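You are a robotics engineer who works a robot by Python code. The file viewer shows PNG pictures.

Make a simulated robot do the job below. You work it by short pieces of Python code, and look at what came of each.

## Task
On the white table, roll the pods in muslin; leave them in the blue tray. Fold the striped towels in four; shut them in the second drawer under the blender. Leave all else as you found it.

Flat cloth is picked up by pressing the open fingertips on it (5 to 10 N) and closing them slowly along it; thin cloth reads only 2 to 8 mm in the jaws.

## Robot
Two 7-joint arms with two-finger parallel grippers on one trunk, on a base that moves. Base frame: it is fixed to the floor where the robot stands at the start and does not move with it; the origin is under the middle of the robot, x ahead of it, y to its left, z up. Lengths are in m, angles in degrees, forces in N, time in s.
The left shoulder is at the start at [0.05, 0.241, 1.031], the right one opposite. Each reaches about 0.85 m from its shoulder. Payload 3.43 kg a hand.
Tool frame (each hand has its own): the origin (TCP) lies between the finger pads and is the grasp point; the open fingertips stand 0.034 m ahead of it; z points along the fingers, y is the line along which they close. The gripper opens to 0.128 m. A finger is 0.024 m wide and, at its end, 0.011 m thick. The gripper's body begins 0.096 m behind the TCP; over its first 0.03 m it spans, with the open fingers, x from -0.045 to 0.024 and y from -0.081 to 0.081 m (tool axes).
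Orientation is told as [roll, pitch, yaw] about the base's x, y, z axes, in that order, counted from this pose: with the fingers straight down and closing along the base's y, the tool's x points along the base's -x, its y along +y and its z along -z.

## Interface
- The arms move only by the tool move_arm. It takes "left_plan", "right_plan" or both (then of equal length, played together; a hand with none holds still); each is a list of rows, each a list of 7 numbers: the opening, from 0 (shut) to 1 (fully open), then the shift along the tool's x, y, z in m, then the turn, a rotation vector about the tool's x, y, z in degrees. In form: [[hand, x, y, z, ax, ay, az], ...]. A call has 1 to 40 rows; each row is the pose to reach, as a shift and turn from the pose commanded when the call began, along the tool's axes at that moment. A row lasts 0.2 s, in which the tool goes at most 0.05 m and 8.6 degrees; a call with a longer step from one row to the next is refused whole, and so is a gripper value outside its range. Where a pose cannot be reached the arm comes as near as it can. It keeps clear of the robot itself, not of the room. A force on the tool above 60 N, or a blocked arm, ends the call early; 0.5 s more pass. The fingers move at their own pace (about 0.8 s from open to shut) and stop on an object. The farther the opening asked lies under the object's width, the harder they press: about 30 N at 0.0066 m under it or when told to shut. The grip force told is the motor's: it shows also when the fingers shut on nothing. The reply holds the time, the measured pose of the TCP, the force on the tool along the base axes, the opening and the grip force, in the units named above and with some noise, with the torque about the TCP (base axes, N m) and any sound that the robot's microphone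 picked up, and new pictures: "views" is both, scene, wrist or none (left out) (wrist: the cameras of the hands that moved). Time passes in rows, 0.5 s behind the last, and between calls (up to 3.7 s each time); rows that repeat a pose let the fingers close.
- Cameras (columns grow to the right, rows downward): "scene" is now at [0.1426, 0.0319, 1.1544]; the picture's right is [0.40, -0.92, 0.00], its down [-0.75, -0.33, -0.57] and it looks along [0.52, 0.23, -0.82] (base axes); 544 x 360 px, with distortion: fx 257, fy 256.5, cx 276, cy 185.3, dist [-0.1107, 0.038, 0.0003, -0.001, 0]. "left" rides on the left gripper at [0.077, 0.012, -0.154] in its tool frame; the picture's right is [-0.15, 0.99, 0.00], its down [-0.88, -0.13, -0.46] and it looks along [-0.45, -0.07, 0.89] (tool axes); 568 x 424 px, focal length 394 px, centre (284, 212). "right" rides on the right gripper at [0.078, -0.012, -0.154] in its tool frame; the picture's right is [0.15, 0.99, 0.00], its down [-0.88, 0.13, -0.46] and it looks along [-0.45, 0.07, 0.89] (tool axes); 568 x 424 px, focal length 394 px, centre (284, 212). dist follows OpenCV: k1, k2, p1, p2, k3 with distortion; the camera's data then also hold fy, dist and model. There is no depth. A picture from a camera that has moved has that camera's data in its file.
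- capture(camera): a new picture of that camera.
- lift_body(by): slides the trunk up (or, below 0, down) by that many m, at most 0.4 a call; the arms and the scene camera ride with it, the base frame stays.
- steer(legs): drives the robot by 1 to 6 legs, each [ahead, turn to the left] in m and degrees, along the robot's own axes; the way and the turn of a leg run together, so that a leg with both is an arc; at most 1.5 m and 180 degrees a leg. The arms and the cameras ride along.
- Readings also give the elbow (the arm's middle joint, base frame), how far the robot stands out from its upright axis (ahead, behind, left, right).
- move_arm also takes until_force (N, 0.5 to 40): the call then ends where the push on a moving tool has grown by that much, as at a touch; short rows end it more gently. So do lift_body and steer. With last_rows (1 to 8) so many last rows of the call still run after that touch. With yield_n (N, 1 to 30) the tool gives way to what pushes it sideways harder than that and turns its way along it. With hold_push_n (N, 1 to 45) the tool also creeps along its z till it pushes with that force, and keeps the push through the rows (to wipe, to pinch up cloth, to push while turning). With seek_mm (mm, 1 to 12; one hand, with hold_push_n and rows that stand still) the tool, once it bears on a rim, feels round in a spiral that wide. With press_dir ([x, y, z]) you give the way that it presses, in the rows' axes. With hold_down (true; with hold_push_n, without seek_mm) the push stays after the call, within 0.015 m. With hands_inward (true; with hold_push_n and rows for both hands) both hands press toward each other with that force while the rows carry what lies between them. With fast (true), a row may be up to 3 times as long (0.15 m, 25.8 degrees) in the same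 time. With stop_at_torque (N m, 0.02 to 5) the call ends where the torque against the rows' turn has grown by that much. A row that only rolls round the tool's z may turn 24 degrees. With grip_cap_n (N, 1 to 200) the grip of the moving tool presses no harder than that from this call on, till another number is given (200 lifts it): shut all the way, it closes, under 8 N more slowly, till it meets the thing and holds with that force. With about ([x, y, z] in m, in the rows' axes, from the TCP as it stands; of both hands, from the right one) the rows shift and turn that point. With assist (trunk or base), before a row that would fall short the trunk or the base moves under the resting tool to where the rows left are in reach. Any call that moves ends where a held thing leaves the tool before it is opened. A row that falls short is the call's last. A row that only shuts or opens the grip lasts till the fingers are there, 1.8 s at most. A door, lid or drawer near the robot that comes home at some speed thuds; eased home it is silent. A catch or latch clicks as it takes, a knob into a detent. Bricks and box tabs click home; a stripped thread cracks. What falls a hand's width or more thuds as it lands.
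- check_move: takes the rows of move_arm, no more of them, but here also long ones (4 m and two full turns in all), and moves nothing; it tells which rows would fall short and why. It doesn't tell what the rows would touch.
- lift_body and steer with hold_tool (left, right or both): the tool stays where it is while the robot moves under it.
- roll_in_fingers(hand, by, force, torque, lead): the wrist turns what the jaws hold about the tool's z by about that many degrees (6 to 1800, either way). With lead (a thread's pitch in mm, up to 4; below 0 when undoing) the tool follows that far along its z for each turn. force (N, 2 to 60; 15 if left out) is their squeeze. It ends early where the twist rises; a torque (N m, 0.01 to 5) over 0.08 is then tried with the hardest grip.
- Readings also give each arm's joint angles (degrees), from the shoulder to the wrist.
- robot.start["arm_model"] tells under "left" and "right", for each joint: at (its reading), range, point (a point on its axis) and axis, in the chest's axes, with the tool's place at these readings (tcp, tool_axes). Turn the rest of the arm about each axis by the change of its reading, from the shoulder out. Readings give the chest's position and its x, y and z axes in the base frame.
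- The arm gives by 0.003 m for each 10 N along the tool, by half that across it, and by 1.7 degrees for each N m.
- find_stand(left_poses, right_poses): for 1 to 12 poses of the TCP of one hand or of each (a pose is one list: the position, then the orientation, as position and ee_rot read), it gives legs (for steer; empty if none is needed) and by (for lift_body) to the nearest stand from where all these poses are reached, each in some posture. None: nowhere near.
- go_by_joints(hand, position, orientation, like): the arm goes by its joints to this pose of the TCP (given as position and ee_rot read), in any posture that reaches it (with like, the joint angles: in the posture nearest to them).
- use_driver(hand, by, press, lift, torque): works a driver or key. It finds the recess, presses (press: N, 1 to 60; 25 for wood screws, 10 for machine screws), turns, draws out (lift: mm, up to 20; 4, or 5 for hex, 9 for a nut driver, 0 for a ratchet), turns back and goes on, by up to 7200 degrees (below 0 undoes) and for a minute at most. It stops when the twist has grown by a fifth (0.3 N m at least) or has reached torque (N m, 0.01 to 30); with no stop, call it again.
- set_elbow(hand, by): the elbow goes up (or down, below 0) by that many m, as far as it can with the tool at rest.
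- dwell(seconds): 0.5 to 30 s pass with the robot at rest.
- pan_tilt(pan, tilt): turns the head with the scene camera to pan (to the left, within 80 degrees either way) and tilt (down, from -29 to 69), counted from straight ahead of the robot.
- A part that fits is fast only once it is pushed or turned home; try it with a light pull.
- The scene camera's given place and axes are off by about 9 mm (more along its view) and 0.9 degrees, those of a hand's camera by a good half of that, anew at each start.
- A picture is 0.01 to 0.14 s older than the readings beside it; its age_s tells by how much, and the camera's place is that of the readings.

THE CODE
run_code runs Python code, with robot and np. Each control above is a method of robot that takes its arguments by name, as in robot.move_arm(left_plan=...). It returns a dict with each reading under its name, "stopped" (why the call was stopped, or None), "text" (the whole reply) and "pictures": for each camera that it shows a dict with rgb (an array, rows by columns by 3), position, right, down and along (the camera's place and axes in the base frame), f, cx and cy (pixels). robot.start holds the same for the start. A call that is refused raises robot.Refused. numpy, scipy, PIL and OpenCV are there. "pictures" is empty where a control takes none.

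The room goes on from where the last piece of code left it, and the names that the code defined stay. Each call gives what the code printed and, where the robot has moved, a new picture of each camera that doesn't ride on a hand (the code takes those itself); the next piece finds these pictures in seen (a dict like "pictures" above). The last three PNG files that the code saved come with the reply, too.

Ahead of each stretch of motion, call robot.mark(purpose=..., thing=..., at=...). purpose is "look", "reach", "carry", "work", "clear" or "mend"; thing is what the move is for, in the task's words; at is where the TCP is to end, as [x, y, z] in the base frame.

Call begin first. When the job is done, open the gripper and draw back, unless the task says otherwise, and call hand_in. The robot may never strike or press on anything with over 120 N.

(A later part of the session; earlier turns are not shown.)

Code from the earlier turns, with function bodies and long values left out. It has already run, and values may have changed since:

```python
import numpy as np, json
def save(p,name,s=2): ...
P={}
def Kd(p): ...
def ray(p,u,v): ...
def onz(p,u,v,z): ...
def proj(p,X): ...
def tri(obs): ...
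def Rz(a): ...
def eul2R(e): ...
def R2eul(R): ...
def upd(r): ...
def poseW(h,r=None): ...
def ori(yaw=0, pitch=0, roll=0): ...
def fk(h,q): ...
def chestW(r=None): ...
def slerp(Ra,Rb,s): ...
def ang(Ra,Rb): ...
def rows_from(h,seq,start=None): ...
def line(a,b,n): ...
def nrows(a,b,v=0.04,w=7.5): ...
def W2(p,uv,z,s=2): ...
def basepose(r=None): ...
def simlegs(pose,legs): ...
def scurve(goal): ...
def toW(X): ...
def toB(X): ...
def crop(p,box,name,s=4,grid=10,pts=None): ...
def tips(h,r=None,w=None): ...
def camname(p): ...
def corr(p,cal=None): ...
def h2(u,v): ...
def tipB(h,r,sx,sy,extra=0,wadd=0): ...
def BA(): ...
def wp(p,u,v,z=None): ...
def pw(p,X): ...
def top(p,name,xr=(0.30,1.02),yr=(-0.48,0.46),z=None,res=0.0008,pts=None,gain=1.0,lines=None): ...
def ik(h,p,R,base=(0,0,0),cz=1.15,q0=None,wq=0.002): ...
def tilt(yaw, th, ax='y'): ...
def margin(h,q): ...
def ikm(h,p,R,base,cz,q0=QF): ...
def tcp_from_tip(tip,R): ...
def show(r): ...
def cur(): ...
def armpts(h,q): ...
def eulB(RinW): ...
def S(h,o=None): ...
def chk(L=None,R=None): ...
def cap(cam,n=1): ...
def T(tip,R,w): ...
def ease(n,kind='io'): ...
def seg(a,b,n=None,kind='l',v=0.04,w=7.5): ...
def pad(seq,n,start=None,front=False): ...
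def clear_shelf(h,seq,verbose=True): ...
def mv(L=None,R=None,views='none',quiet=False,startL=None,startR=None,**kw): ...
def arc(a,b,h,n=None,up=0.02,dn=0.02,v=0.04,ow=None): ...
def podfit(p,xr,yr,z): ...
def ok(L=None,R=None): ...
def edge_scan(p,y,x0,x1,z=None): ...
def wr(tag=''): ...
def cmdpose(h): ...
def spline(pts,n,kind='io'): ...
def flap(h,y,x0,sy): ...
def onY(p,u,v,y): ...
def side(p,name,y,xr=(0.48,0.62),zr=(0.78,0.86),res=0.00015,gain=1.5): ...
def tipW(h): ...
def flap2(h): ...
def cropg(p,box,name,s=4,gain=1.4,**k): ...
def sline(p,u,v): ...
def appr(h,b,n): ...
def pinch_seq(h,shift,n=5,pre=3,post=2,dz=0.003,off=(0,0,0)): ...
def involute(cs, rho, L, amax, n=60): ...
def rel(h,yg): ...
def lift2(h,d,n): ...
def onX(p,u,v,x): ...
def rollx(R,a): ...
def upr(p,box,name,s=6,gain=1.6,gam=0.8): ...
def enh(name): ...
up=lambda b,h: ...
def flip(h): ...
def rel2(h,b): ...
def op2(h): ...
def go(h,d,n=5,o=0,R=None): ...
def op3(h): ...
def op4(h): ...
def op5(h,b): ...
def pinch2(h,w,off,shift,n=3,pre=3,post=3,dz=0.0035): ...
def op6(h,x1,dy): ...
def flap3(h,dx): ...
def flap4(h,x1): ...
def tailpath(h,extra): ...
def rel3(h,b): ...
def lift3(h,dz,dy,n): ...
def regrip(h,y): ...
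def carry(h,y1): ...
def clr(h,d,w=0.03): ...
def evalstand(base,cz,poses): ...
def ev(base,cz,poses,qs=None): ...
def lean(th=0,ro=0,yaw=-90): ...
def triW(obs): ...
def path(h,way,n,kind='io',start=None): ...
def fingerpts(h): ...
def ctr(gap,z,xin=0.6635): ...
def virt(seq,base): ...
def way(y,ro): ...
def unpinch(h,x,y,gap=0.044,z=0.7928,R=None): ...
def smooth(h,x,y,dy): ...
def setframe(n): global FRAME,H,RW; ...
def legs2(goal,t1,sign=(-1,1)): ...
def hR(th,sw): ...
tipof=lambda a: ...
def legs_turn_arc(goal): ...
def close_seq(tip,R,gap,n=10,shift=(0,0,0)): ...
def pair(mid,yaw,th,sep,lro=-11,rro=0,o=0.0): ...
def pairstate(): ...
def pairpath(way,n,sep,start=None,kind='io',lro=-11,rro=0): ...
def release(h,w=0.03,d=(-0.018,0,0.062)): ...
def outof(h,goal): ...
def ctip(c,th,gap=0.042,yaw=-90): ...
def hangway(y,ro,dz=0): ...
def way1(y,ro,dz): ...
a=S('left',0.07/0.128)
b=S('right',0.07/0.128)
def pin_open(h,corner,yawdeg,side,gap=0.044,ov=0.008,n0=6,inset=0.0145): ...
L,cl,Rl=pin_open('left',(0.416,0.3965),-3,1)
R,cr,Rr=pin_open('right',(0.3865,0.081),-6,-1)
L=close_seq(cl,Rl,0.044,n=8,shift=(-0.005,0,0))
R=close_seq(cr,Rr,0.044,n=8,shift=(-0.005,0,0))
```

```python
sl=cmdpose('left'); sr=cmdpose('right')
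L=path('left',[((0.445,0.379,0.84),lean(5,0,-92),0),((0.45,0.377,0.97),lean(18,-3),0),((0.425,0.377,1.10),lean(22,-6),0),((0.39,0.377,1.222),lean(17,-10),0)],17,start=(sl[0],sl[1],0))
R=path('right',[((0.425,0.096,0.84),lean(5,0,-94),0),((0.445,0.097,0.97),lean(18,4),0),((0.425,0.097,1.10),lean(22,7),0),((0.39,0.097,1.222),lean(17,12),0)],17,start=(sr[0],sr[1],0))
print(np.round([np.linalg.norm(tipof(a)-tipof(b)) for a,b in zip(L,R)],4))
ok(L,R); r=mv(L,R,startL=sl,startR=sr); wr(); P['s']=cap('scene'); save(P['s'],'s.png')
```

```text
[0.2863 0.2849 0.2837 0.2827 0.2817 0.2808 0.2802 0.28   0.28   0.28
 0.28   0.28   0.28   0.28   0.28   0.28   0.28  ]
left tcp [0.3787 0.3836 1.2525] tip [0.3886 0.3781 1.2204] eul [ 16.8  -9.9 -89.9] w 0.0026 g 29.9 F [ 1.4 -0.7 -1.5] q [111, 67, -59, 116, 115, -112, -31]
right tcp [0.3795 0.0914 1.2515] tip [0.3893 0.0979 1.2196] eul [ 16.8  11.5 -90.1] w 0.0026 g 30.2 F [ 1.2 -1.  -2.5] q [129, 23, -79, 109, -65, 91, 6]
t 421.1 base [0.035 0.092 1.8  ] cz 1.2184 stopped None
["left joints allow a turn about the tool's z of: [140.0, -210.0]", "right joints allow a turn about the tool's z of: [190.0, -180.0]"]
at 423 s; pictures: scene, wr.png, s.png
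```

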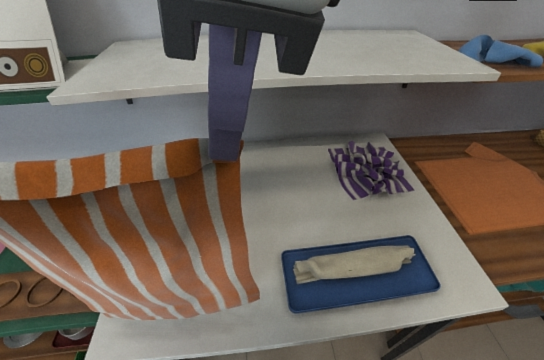

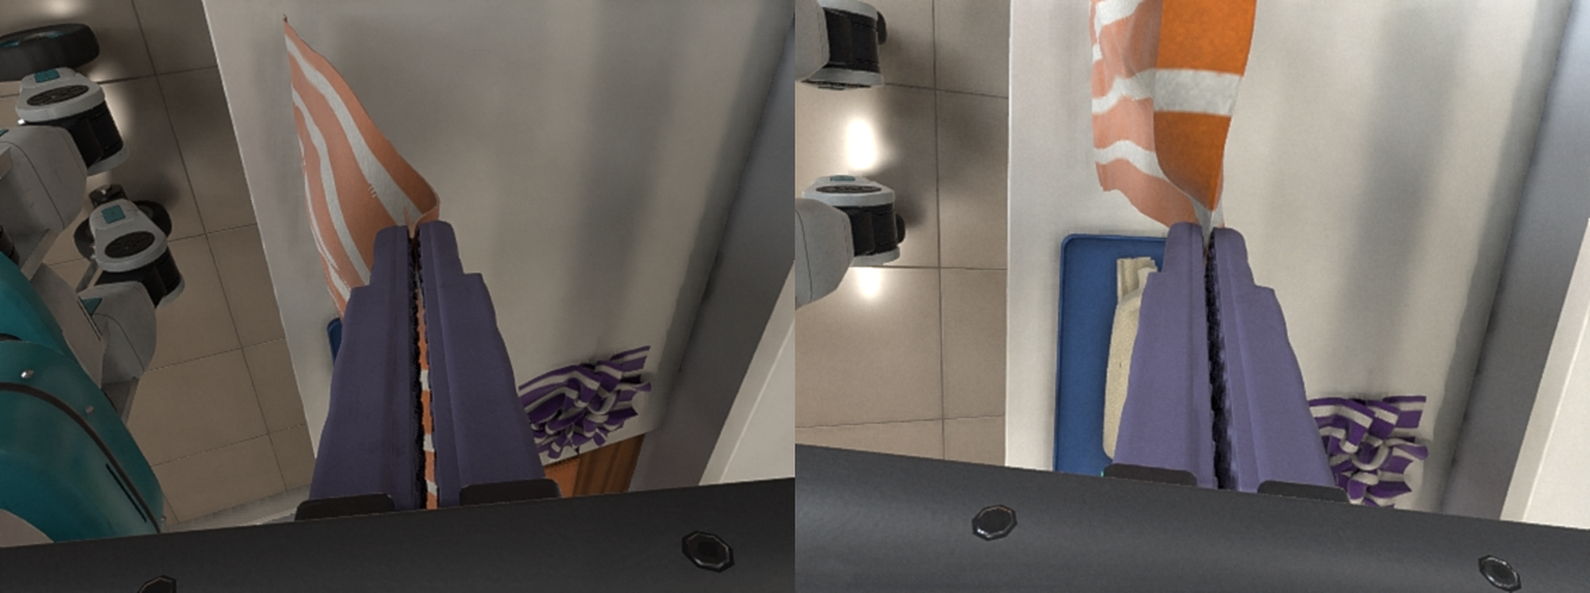

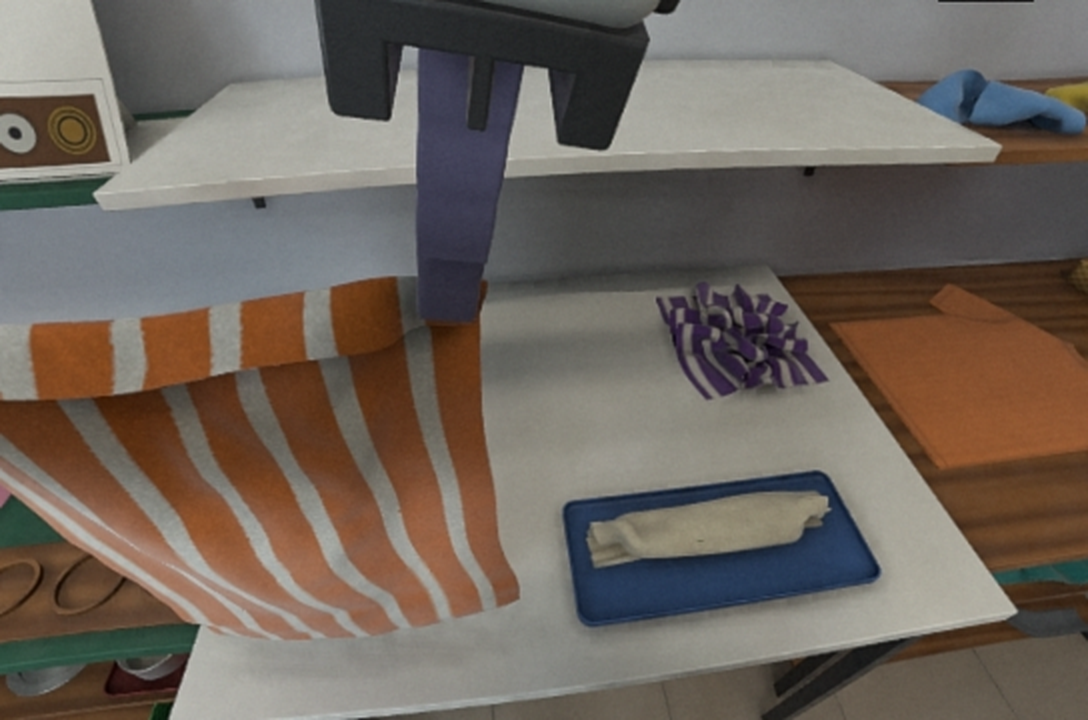

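```python
print(triW([(P['l'],286/1.4,17/1.4),(P['s'],205/2,628/2)]))
robot.mark(purpose='work',thing='orange striped towel: first fold',at=list(toB((0.46,0.237,0.80))))
def way1(y,ro,dz): return [((0.428,y,1.196+dz),lean(19,ro),0),((0.48,y,1.148+dz),lean(23,ro*0.8),0),((0.595,y,1.028+dz),lean(28,ro*0.3),0)]
L=path('left',way1(0.378,-9,0),12,start=S('left',0)); R=path('right',way1(0.097,12,0),12,start=S('right',0))
ok(L,R); r=mv(L,R); wr(); P['s']=cap('scene'); save(P['s'],'s.png')
top(P['s'],'top.png',xr=(0.33,0.75),yr=(0.0,0.46),gain=1.2,res=0.0005)
```

```text
(array([0.4059, 0.3988, 0.8393]), array([4.7, 4.7]))
left tcp [0.5794 0.3786 1.058 ] tip [0.5954 0.3769 1.028 ] eul [ 28.   -3.  -90.3] w 0.0026 g 29.9 F [ 1.7 -0.3 -1.3] q [85, 58, -76, 107, 72, -80, -43]
right tcp [0.5799 0.0963 1.059 ] tip [0.5959 0.0984 1.0291] eul [ 28.    4.1 -89.9] w 0.0026 g 30.0 F [ 1.4 -0.6 -1.5] q [108, 16, -102, 95, -102, 73, -5]
t 426.6 base [0.035 0.092 1.8  ] cz 1.2187 stopped None
["left joints allow a turn about the tool's z of: [130.0, -220.0]", "right joints allow a turn about the tool's z of: [180.0, -160.0]"]
at 428 s; pictures: scene, wr.png, s.png, top.png
```

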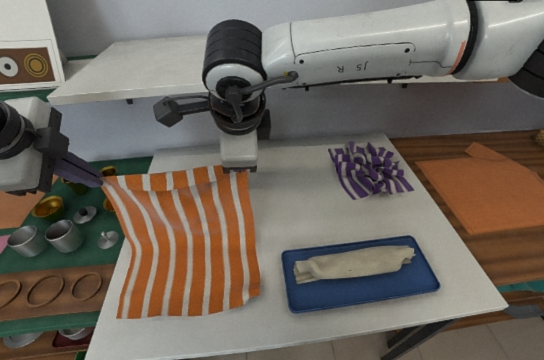

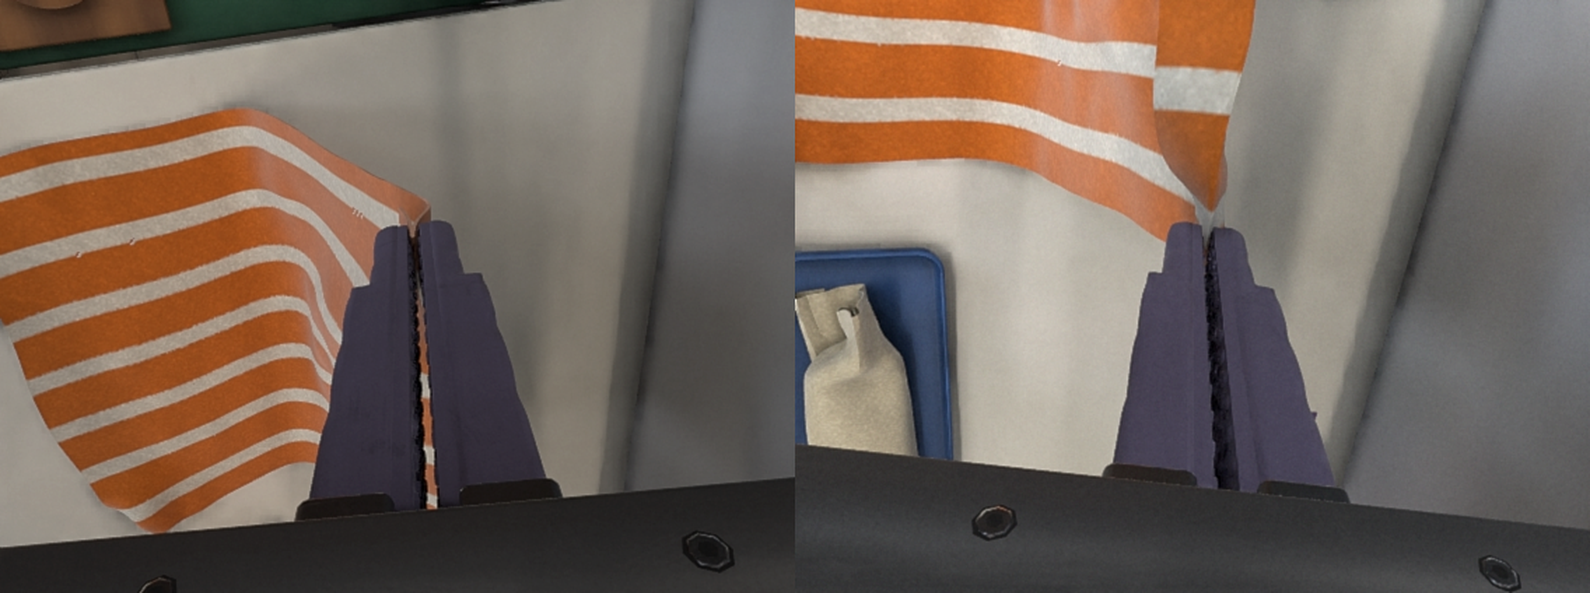

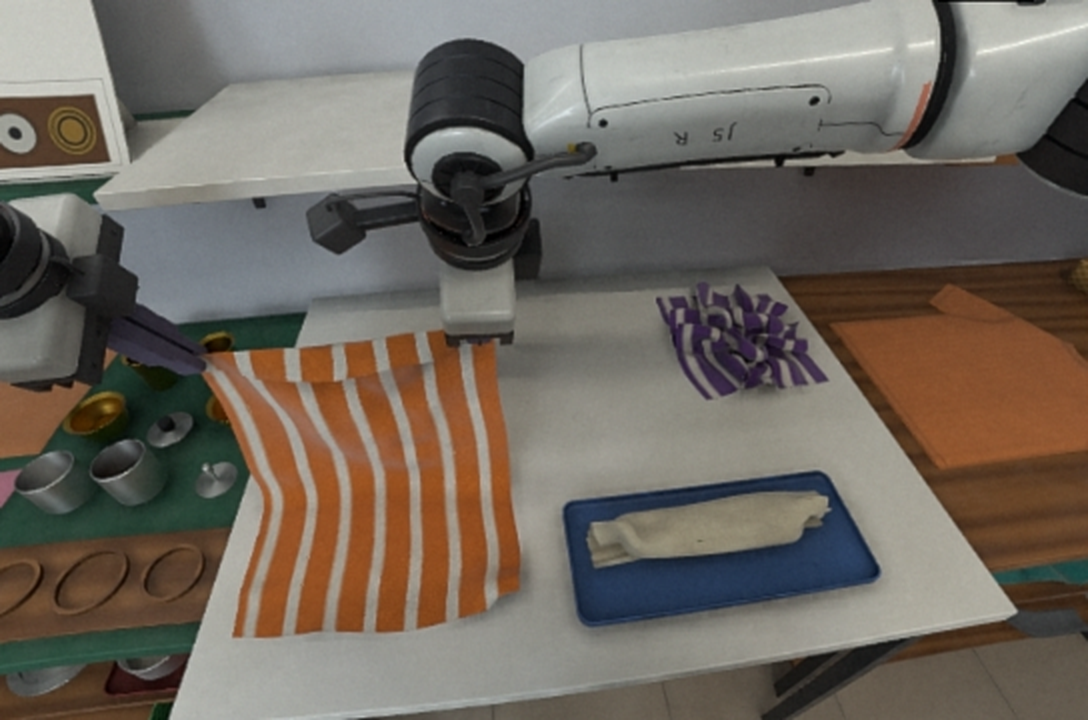

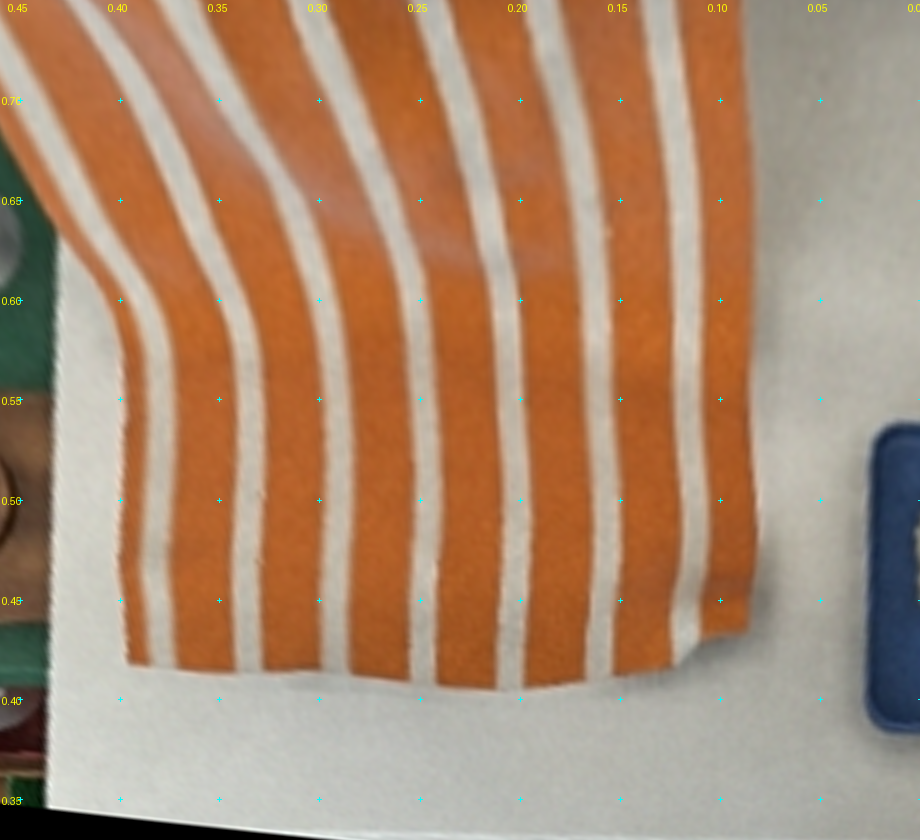

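```python
def way2(y,xf,ro): return [((0.618,y,0.982),lean(29,ro),0),((0.59,y,0.937),lean(23,ro*0.7),0),((0.52,y,0.875),lean(10,0),0),((xf-0.002,y,0.832),lean(0,0),0),((xf,y,0.801),lean(-2,0),0)]
L=path('left',way2(0.3815,0.468,-2),14,start=S('left',0)); R=path('right',way2(0.0995,0.462,3),14,start=S('right',0))
clear_shelf('left',L);clear_shelf('right',R); ok(L,R); r=mv(L,R); wr(); P['s']=cap('scene')
top(P['s'],'top.png',xr=(0.33,0.75),yr=(0.0,0.46),gain=1.2,res=0.0005,z=0.794)
```

```text
left shelf clearance 0.022 joint margin 35 ik err 0.0000
right shelf clearance 0.022 joint margin 33 ik err 0.0000
left tcp [0.4688 0.382  0.8347] tip [0.4676 0.3821 0.8007] eul [ -2.    0.2 -89.9] w 0.0026 g 29.6 F [0.4 1.2 1. ] q [68, 53, -88, 99, 76, -78, -44]
right tcp [0.4631 0.0997 0.8378] tip [0.4619 0.0997 0.8038] eul [ -2.    0.  -89.8] w 0.0026 g 30.3 F [0.4 1.  8.3] q [84, 10, -110, 86, -92, 69, -11]
t 430.9 base [0.035 0.092 1.8  ] cz 1.2201 stopped None
["left joints allow a turn about the tool's z of: [130.0, -220.0]", "right joints allow a turn about the tool's z of: [180.0, -160.0]"]
at 431 s; pictures: scene, wr.png, top.png
```

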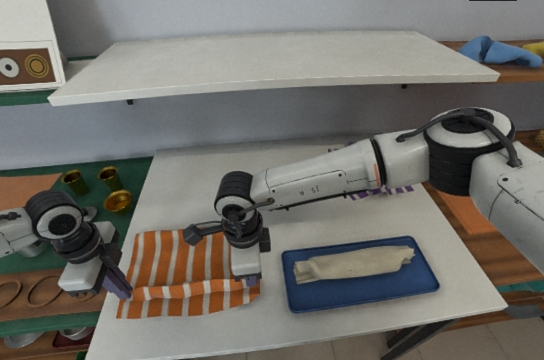

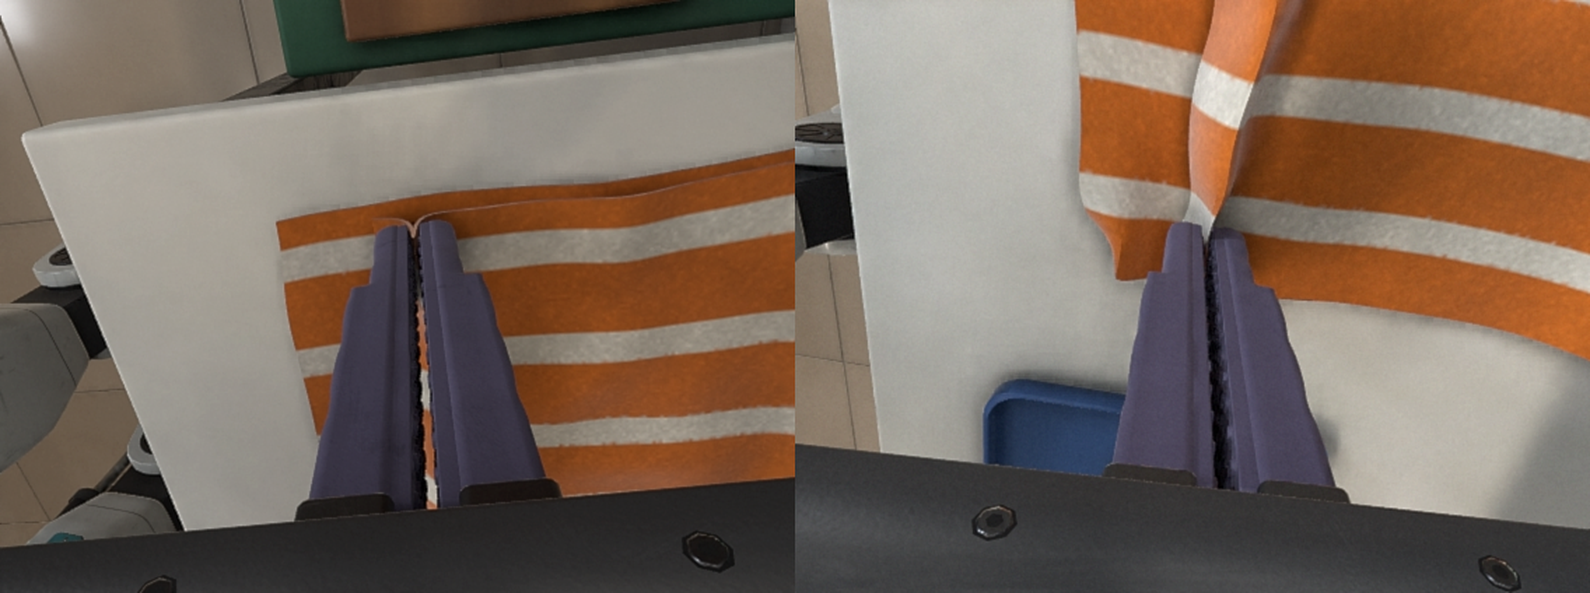

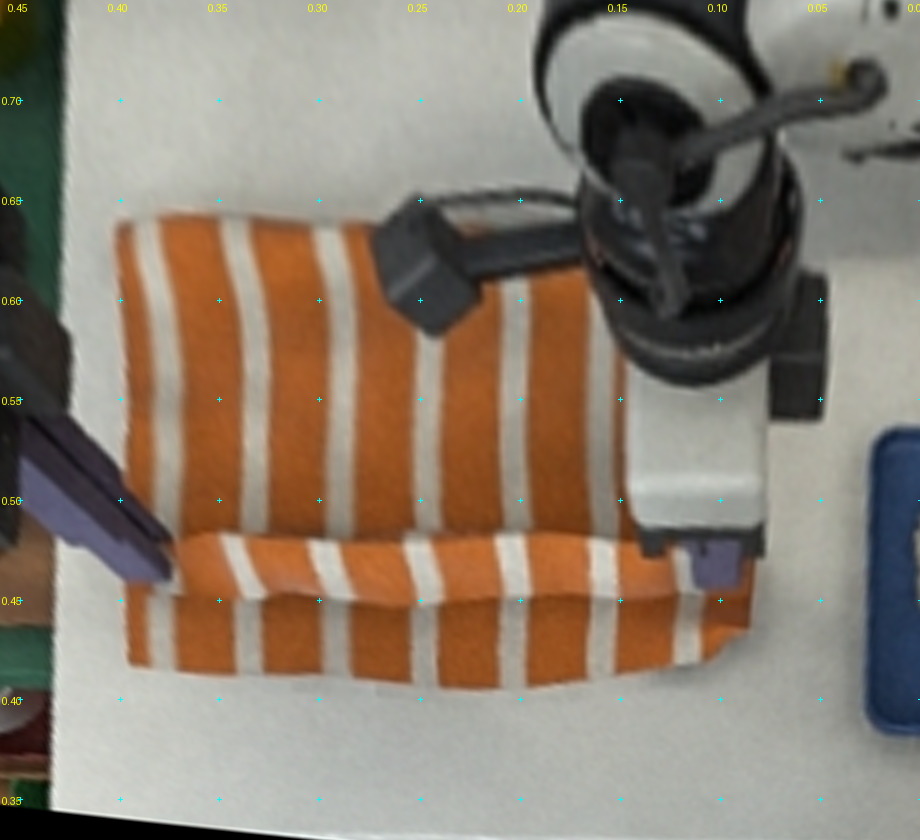

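```python
Ru=lean(-0.7,0)
L=unpinch('left',0.468,0.384,z=0.7928,R=Ru); R=unpinch('right',0.469,0.1005,z=0.7932,R=Ru)
R[0]=T((0.468,0.10,0.801),Ru,0)
ok(L,R); r=mv(L,R); wr(); P['s']=cap('scene')
top(P['s'],'top.png',xr=(0.33,0.75),yr=(0.0,0.46),gain=1.2,res=0.0005,z=0.794)
```

```text
left tcp [0.4473 0.3838 0.8577] tip [0.4469 0.3838 0.8237] eul [ -0.6   0.  -89.9] w 0.0436 g 0.1 F [ 0.6 -0.  -0.6] q [69, 58, -87, 107, 75, -80, -41]
right tcp [0.4471 0.0991 0.8541] tip [0.4469 0.099  0.8201] eul [ -0.5  -0.1 -90.2] w 0.0442 g 0.0 F [ 0.9  0.7 -1.9] q [86, 11, -109, 92, -94, 70, -5]
t 434.1 base [0.035 0.092 1.8  ] cz 1.2198 stopped None
["left joints allow a turn about the tool's z of: [130.0, -210.0]", "right joints allow a turn about the tool's z of: [180.0, -160.0]"]
at 434 s; pictures: scene, wr.png, top.png
```

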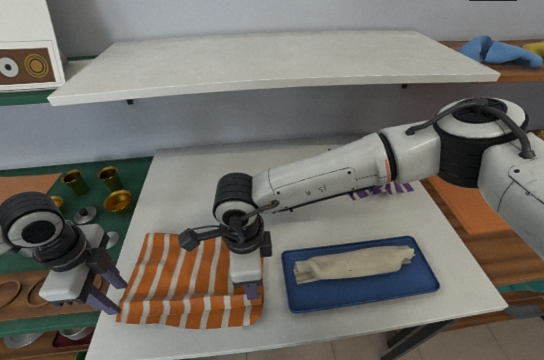

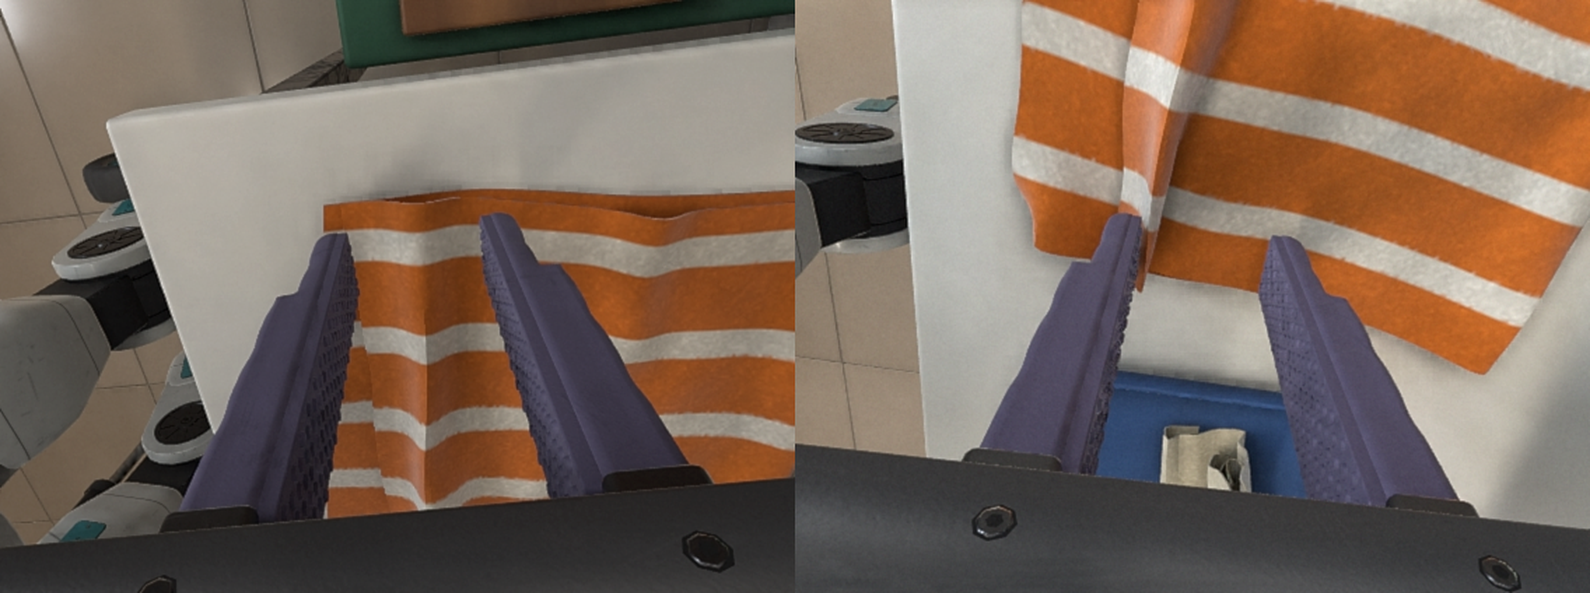

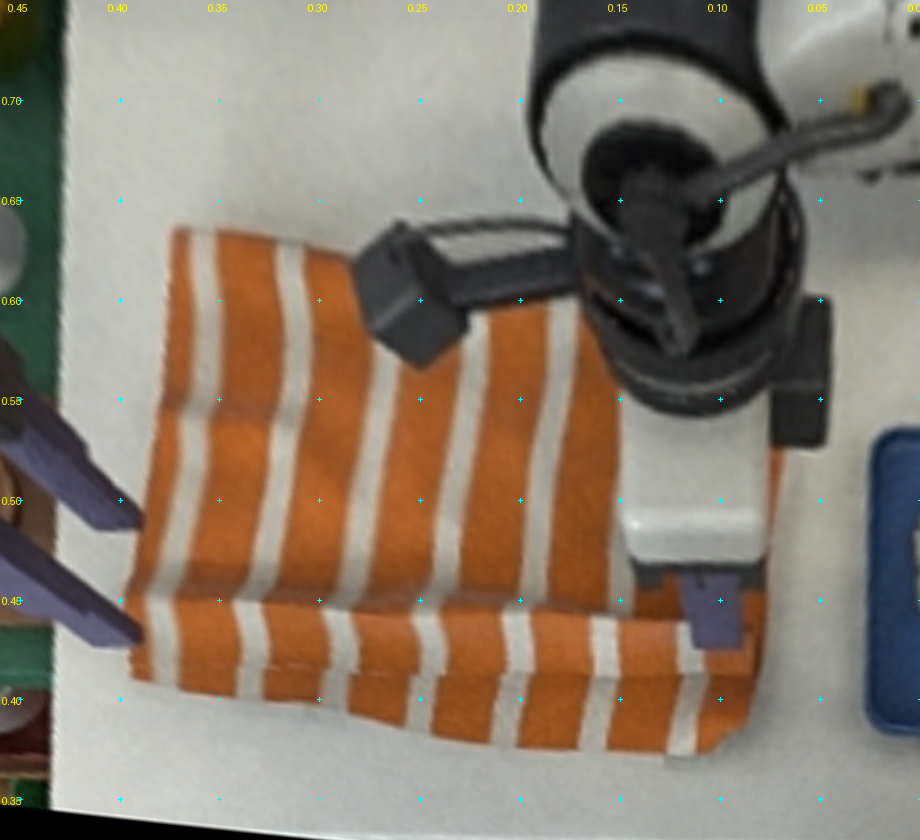

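```python
b=basepose(); ST4=(b[0],b[1],20)
def spineR(yaw,th): return Rz(np.radians(yaw))@tilt(0,th)
hl=virt([T((0.448,0.233,0.865),spineR(-7,20),0.07)],ST4)[0]; hr=virt([T((0.58,0.218,0.865),spineR(-7,5),0.07)],ST4)[0]
robot.mark(purpose='reach',thing='orange striped towel, mid-line',at=list(toB((0.52,0.225,0.865))))
tl,tr=tipW('left'),tipW('right')
L=path('left',[((tl+tipof(hl))/2+[-0.012,0.02,0.025],slerp(poseW('left')[1],hl[1],0.5),0.06),(tipof(hl),hl[1],0.07)],12)
R=path('right',[((tr+tipof(hr))/2+[0.015,-0.01,0.025],slerp(poseW('right')[1],hr[1],0.5),0.06),(tipof(hr),hr[1],0.07)],12)
def handgap(L,R):
    # least distance from the right hand's camera to the left hand's axis
    out=[]
    for a,b in zip(L,R):
        c=b[0]+b[1]@np.array([0.078,-0.012,-0.154]); d=a[1].T@(c-a[0]); out.append(np.hypot(max(abs(d[1])-0.04,0),d[0]))
    return np.round(out,3)
print(handgap(L,R)); clear_shelf('right',R); print(chk(L,R))
```

```text
[0.2   0.191 0.18  0.167 0.153 0.141 0.129 0.119 0.11  0.104 0.1   0.098]
right shelf clearance 0.040 joint margin 34 ik err 0.0000
every row is in reach
at 434 s; pictures: scene
```

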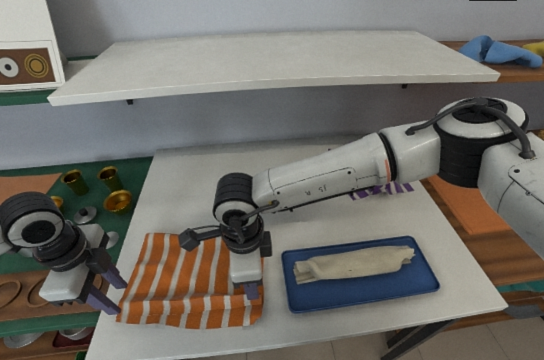

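```python
ok(L,R); r=mv(L,R,quiet=True); print(r['left_contact_force'],r['right_contact_force'])
r=upd(robot.steer(legs=[[0,20-basepose()[2]]])); show(r); wr()
top(P['l'],'c1.png',xr=(0.35,0.66),yr=(0.03,0.42),z=0.795,res=0.0004,gain=1.4)
top(P['r'],'c2.png',xr=(0.35,0.66),yr=(0.03,0.42),z=0.798,res=0.0004,gain=1.1)
```

```text
[-0.4, 0.0, -0.2] [0.8, 0.8, -1.2]
left tcp [0.4352 0.2328 0.8965] tip [0.4467 0.2313 0.8645] eul [ -0.1 -19.9  -6.9] w 0.0706 g 0.1 F [ 0.1  0.6 -0.4] q [64, 21, -83, 111, 50, -86, 60]
right tcp [0.5772 0.218  0.8983] tip [0.58   0.2175 0.8644] eul [-0.2 -4.9 -7.1] w 0.07 g 0.0 F [ 0.9  1.3 -0.2] q [90, 12, -106, 70, -90, 74, -95]
t 438.6 base [ 0.037  0.093 20.2  ] cz 1.2192 stopped None
at 439 s; pictures: scene, wr.png, c1.png, c2.png
```

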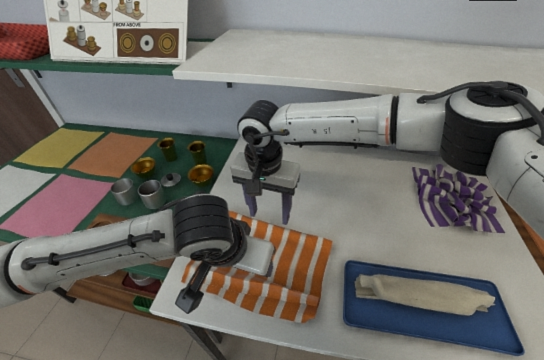

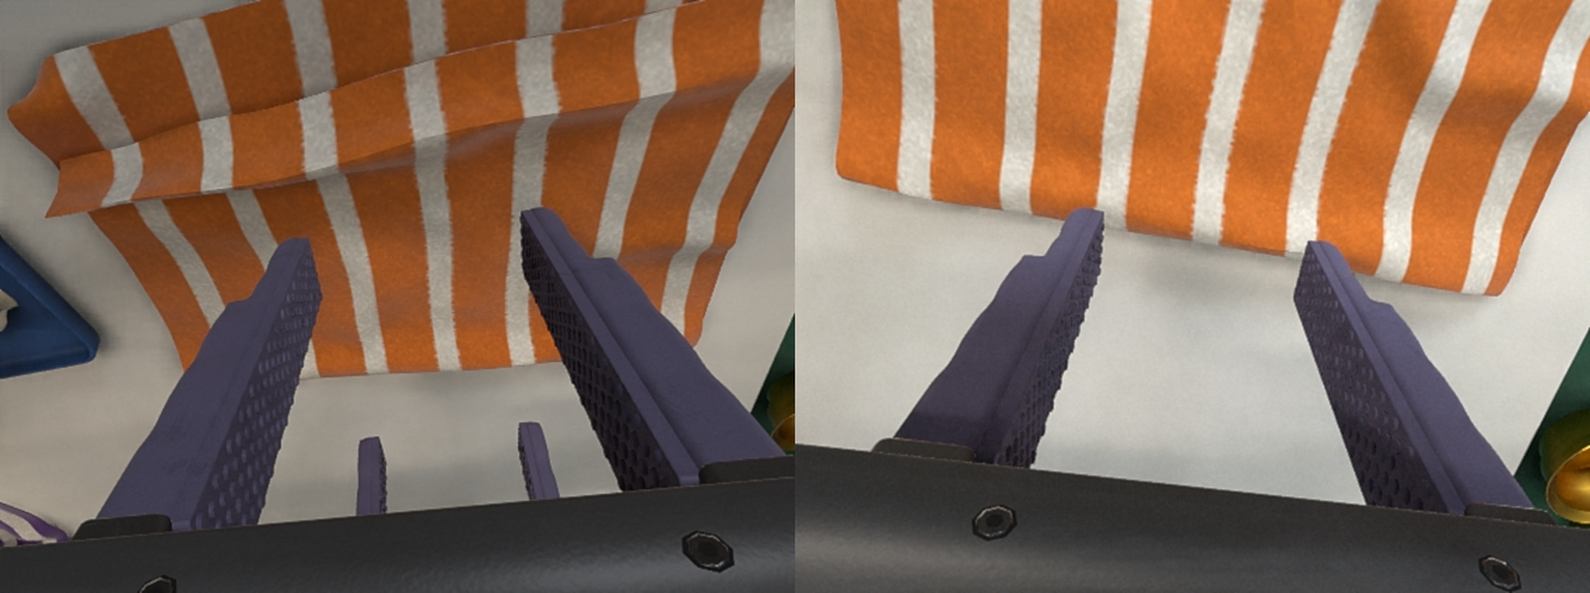

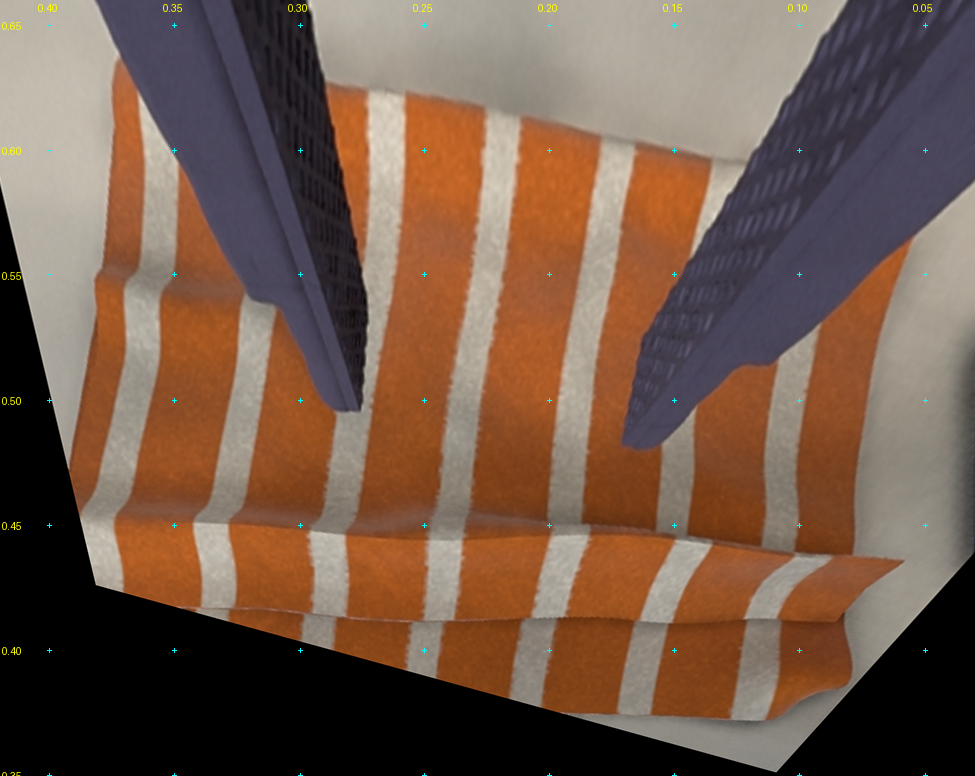

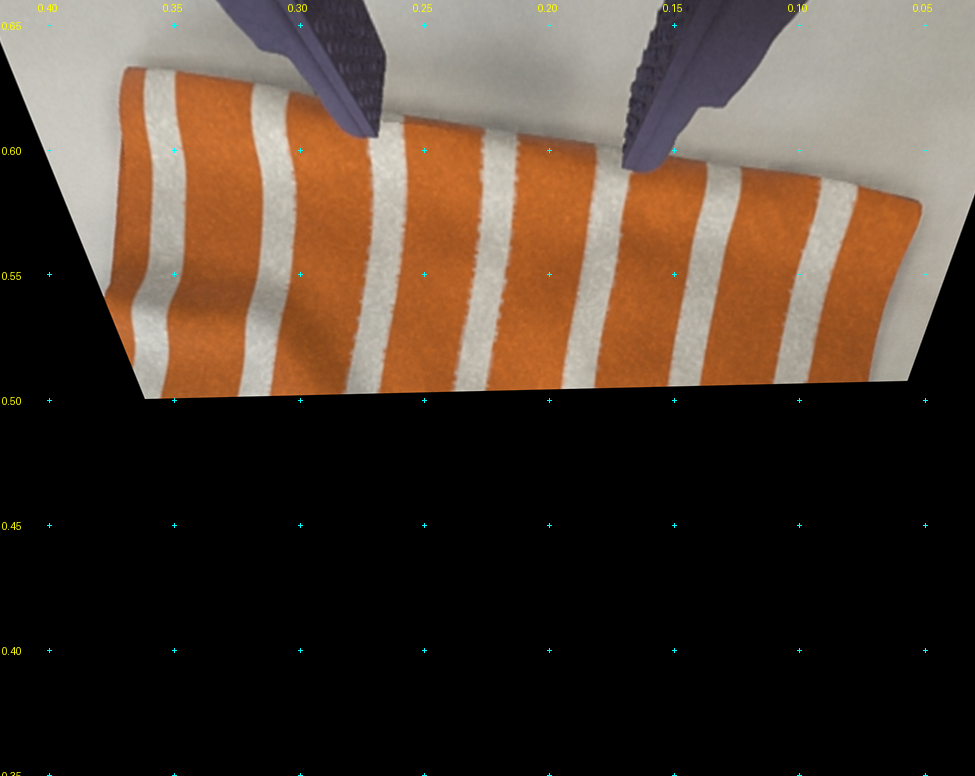

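```python
robot.mark(purpose='work',thing='orange striped towel: second fold',at=list(toB((0.528,0.223,0.795))))
Rl=spineR(-7.6,13); Rr=spineR(-7.6,-4); pl=np.array([0.4695,0.2305,0]); pr=np.array([0.587,0.2148,0])
L=path('left',[(pl+[-0.003,0,0.825],spineR(-7.6,16),0.07),(pl+[0,0,0.801],Rl,0.07)],6); R=path('right',[(pr+[0,0,0.799],Rr,0.07)],6)
print(handgap(L,R)); clear_shelf('right',R); ok(L,R); r=mv(L,R,quiet=True); print(r['left_contact_force'],r['right_contact_force'])
L=close_seq(pl+[0,0,0.7965],Rl,0.07); R=close_seq(pr+[0,0,0.7945],Rr,0.07)
r=mv(L,R,hold_push_n=7); wr()
```

```text
[0.097 0.094 0.093 0.093 0.094 0.095]
right shelf clearance 0.037 joint margin 31 ik err 0.0000
[-0.9, -1.0, -0.3] [0.5, -0.3, 0.2]
left tcp [0.464  0.2306 0.8281] tip [0.4717 0.2295 0.795 ] eul [ -0.1 -13.2  -7.7] w 0.003 g 29.8 F [2.8 1.  5.6] q [61, 14, -84, 92, 52, -80, 50]
right tcp [0.5891 0.2145 0.8265] tip [0.5869 0.2148 0.7926] eul [ 0.   3.8 -7.5] w 0.0056 g 4.4 F [-0.7 -0.8  7.9] q [79, 7, -104, 49, -85, 73, -110]
t 448.8 base [ 0.037  0.093 20.2  ] cz 1.2192 stopped None
["left joints allow a turn about the tool's z of: [240.0, -160.0]", "right joints allow a turn about the tool's z of: [280.0, -60.0]"]
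at 449 s; pictures: scene, wr.png
```

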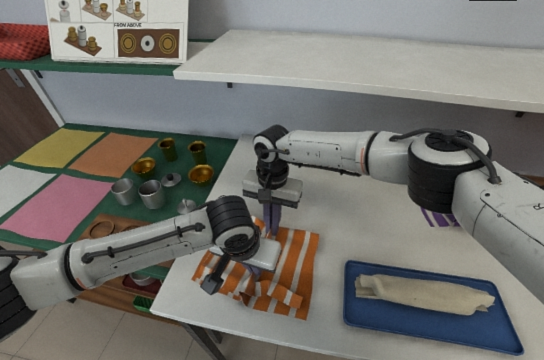

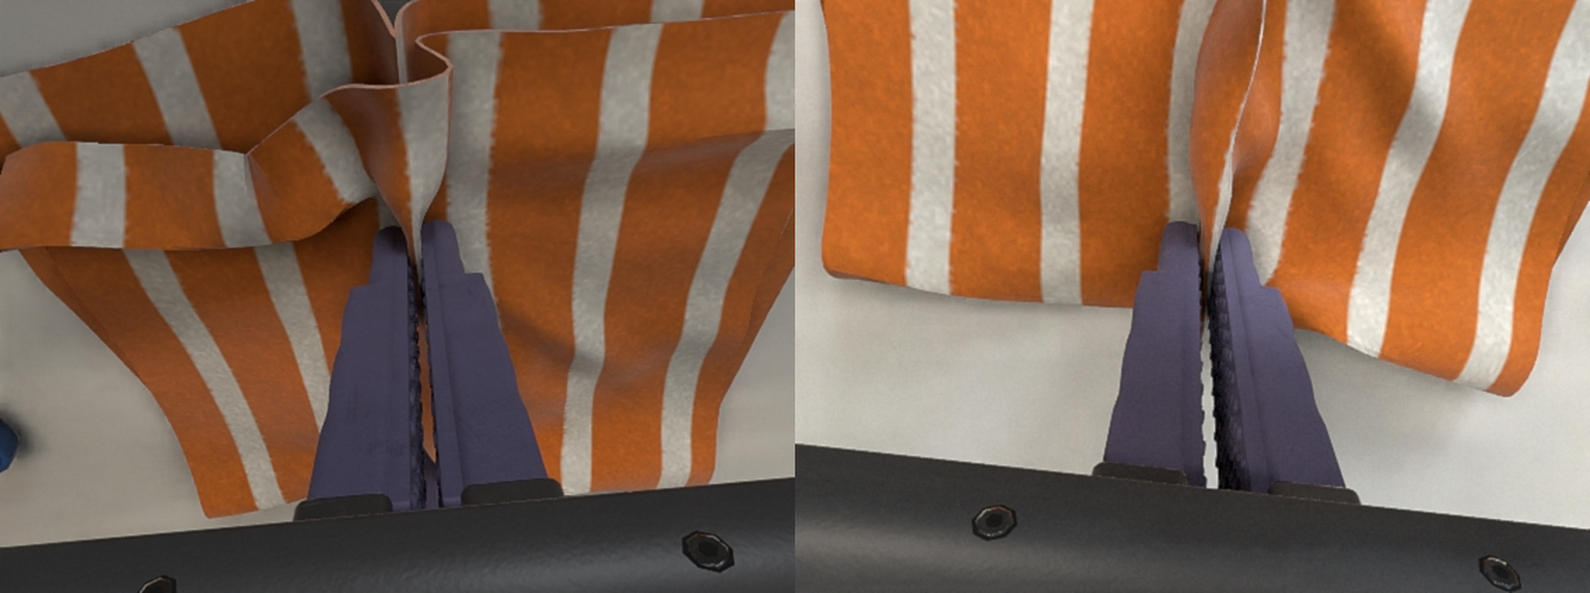

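```python
sl=cmdpose('left'); sr=cmdpose('right'); tl,tr=tipW('left'),tipW('right')
L=[(sl[0],sl[1],0),T(tl+[0,0,0.002],Rl,0),T(tl+[0,0,0.003],Rl,0)]; R=[(sr[0],sr[1],0),T(tr+[0,0,0.003],Rr,0),T(tr+[0,0,0.005],Rr,0)]
L+=path('left',[(tl+[-0.008,0,0.04],Rl,0),(tl+[-0.042,0.003,0.145],Rl,0)],9,start=L[-1])
R+=path('right',[(tr+[-0.008,0,0.042],Rr,0),(tr+[-0.042,0.003,0.147],Rr,0)],9,start=R[-1])
clear_shelf('right',R); ok(L,R); r=mv(L,R,startL=sl,startR=sr); wr(); P['s']=cap('scene'); save(P['s'],'s.png')
```

```text
right shelf clearance 0.021 joint margin 30 ik err 0.0000
left tcp [0.4222 0.2333 0.9703] tip [0.4296 0.2323 0.9371] eul [ -0.1 -12.8  -7.7] w 0.003 g 29.5 F [ 1.1  0.2 -0.9] q [71, 18, -74, 110, 65, -98, 58]
right tcp [0.5479 0.2172 0.9717] tip [0.5455 0.2175 0.9378] eul [-0.1  4.1 -8. ] w 0.0033 g 29.7 F [-0.8  0.8 -1.2] q [94, 15, -98, 72, -80, 85, -96]
t 451.8 base [ 0.037  0.093 20.2  ] cz 1.2183 stopped None
["left joints allow a turn about the tool's z of: [230.0, -120.0]", "right joints allow a turn about the tool's z of: [280.0, -70.0]"]
at 453 s; pictures: scene, wr.png, s.png
```

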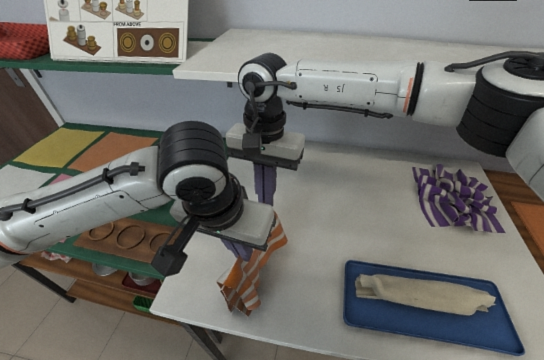

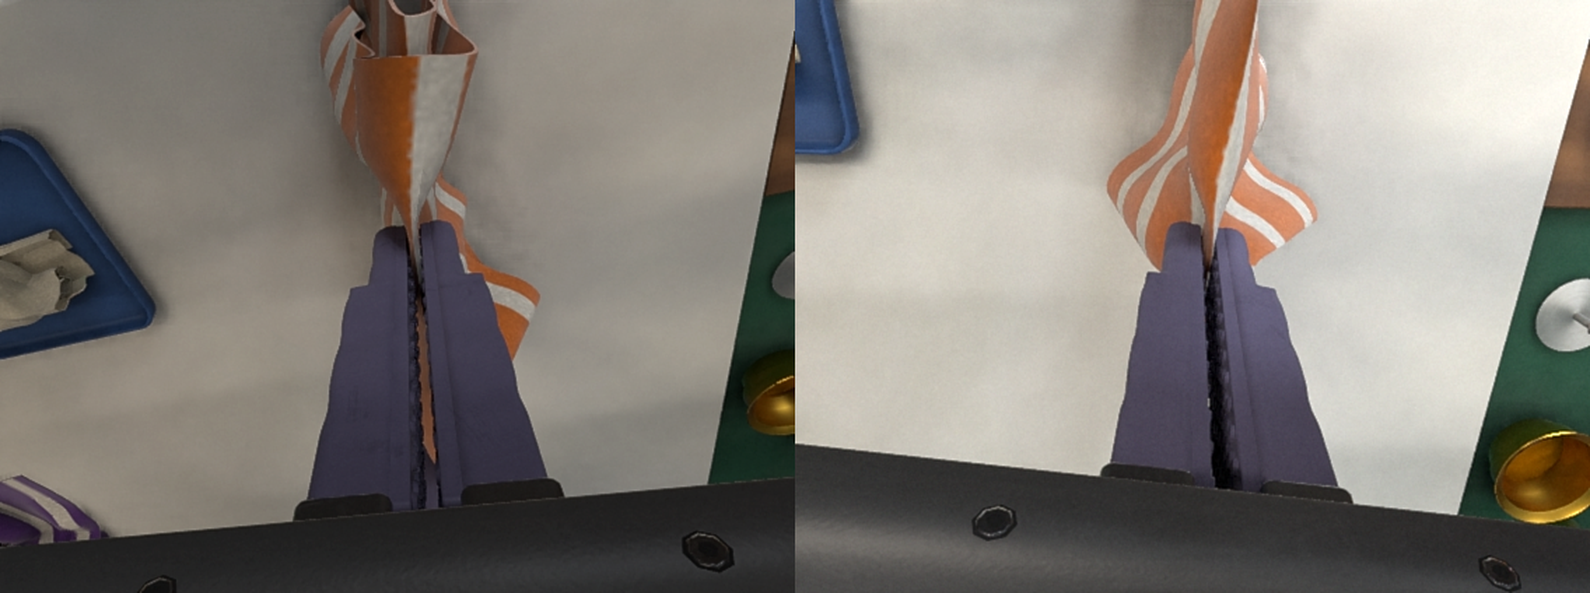

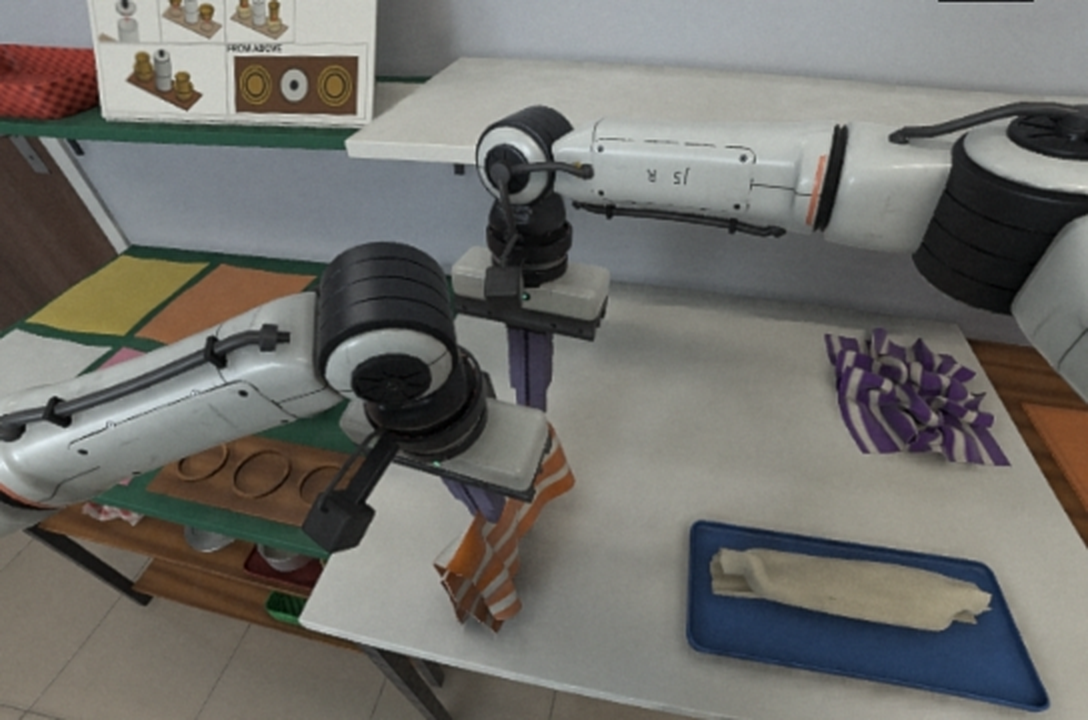

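```python
SEP=np.linalg.norm(tipW('left')-tipW('right')); print(SEP)
lg=legs2((-0.195,0.12,181),60); print(lg)
robot.mark(purpose='carry',thing='orange striped towel',at=list(toB((-0.683,0.14,0.594))))
r=upd(robot.steer(legs=lg)); setframe('D'); show(r)
print(pairstate())
P['s']=cap('scene'); save(P['s'],'s.png')
```

```text
0.11678814781011644
[[-0.1685, 60.0], [0.2267, 100.8]]
left tcp [ 0.6049 -0.1167  0.9699] tip [ 0.6116 -0.1199  0.9367] eul [  0.4 -12.6 -26.9] w 0.003 g 29.5 F [ 2.3  0.6 -0.3] q [72, 17, -74, 110, 65, -99, 59]
right tcp [ 0.7183 -0.1741  0.9708] tip [ 0.7162 -0.1729  0.9369] eul [  0.1   4.1 -27.2] w 0.0033 g 30.2 F [-0.9  0.7 -1.4] q [94, 15, -98, 72, -80, 84, -96]
t 460.1 base [ 0.197 -0.118  0.6  ] cz 1.2183 stopped None
['cut short: leg 2']
[  0.6639  -0.1464   0.9368 -26.9072   0.1209]
at 461 s; pictures: scene, s.png
```

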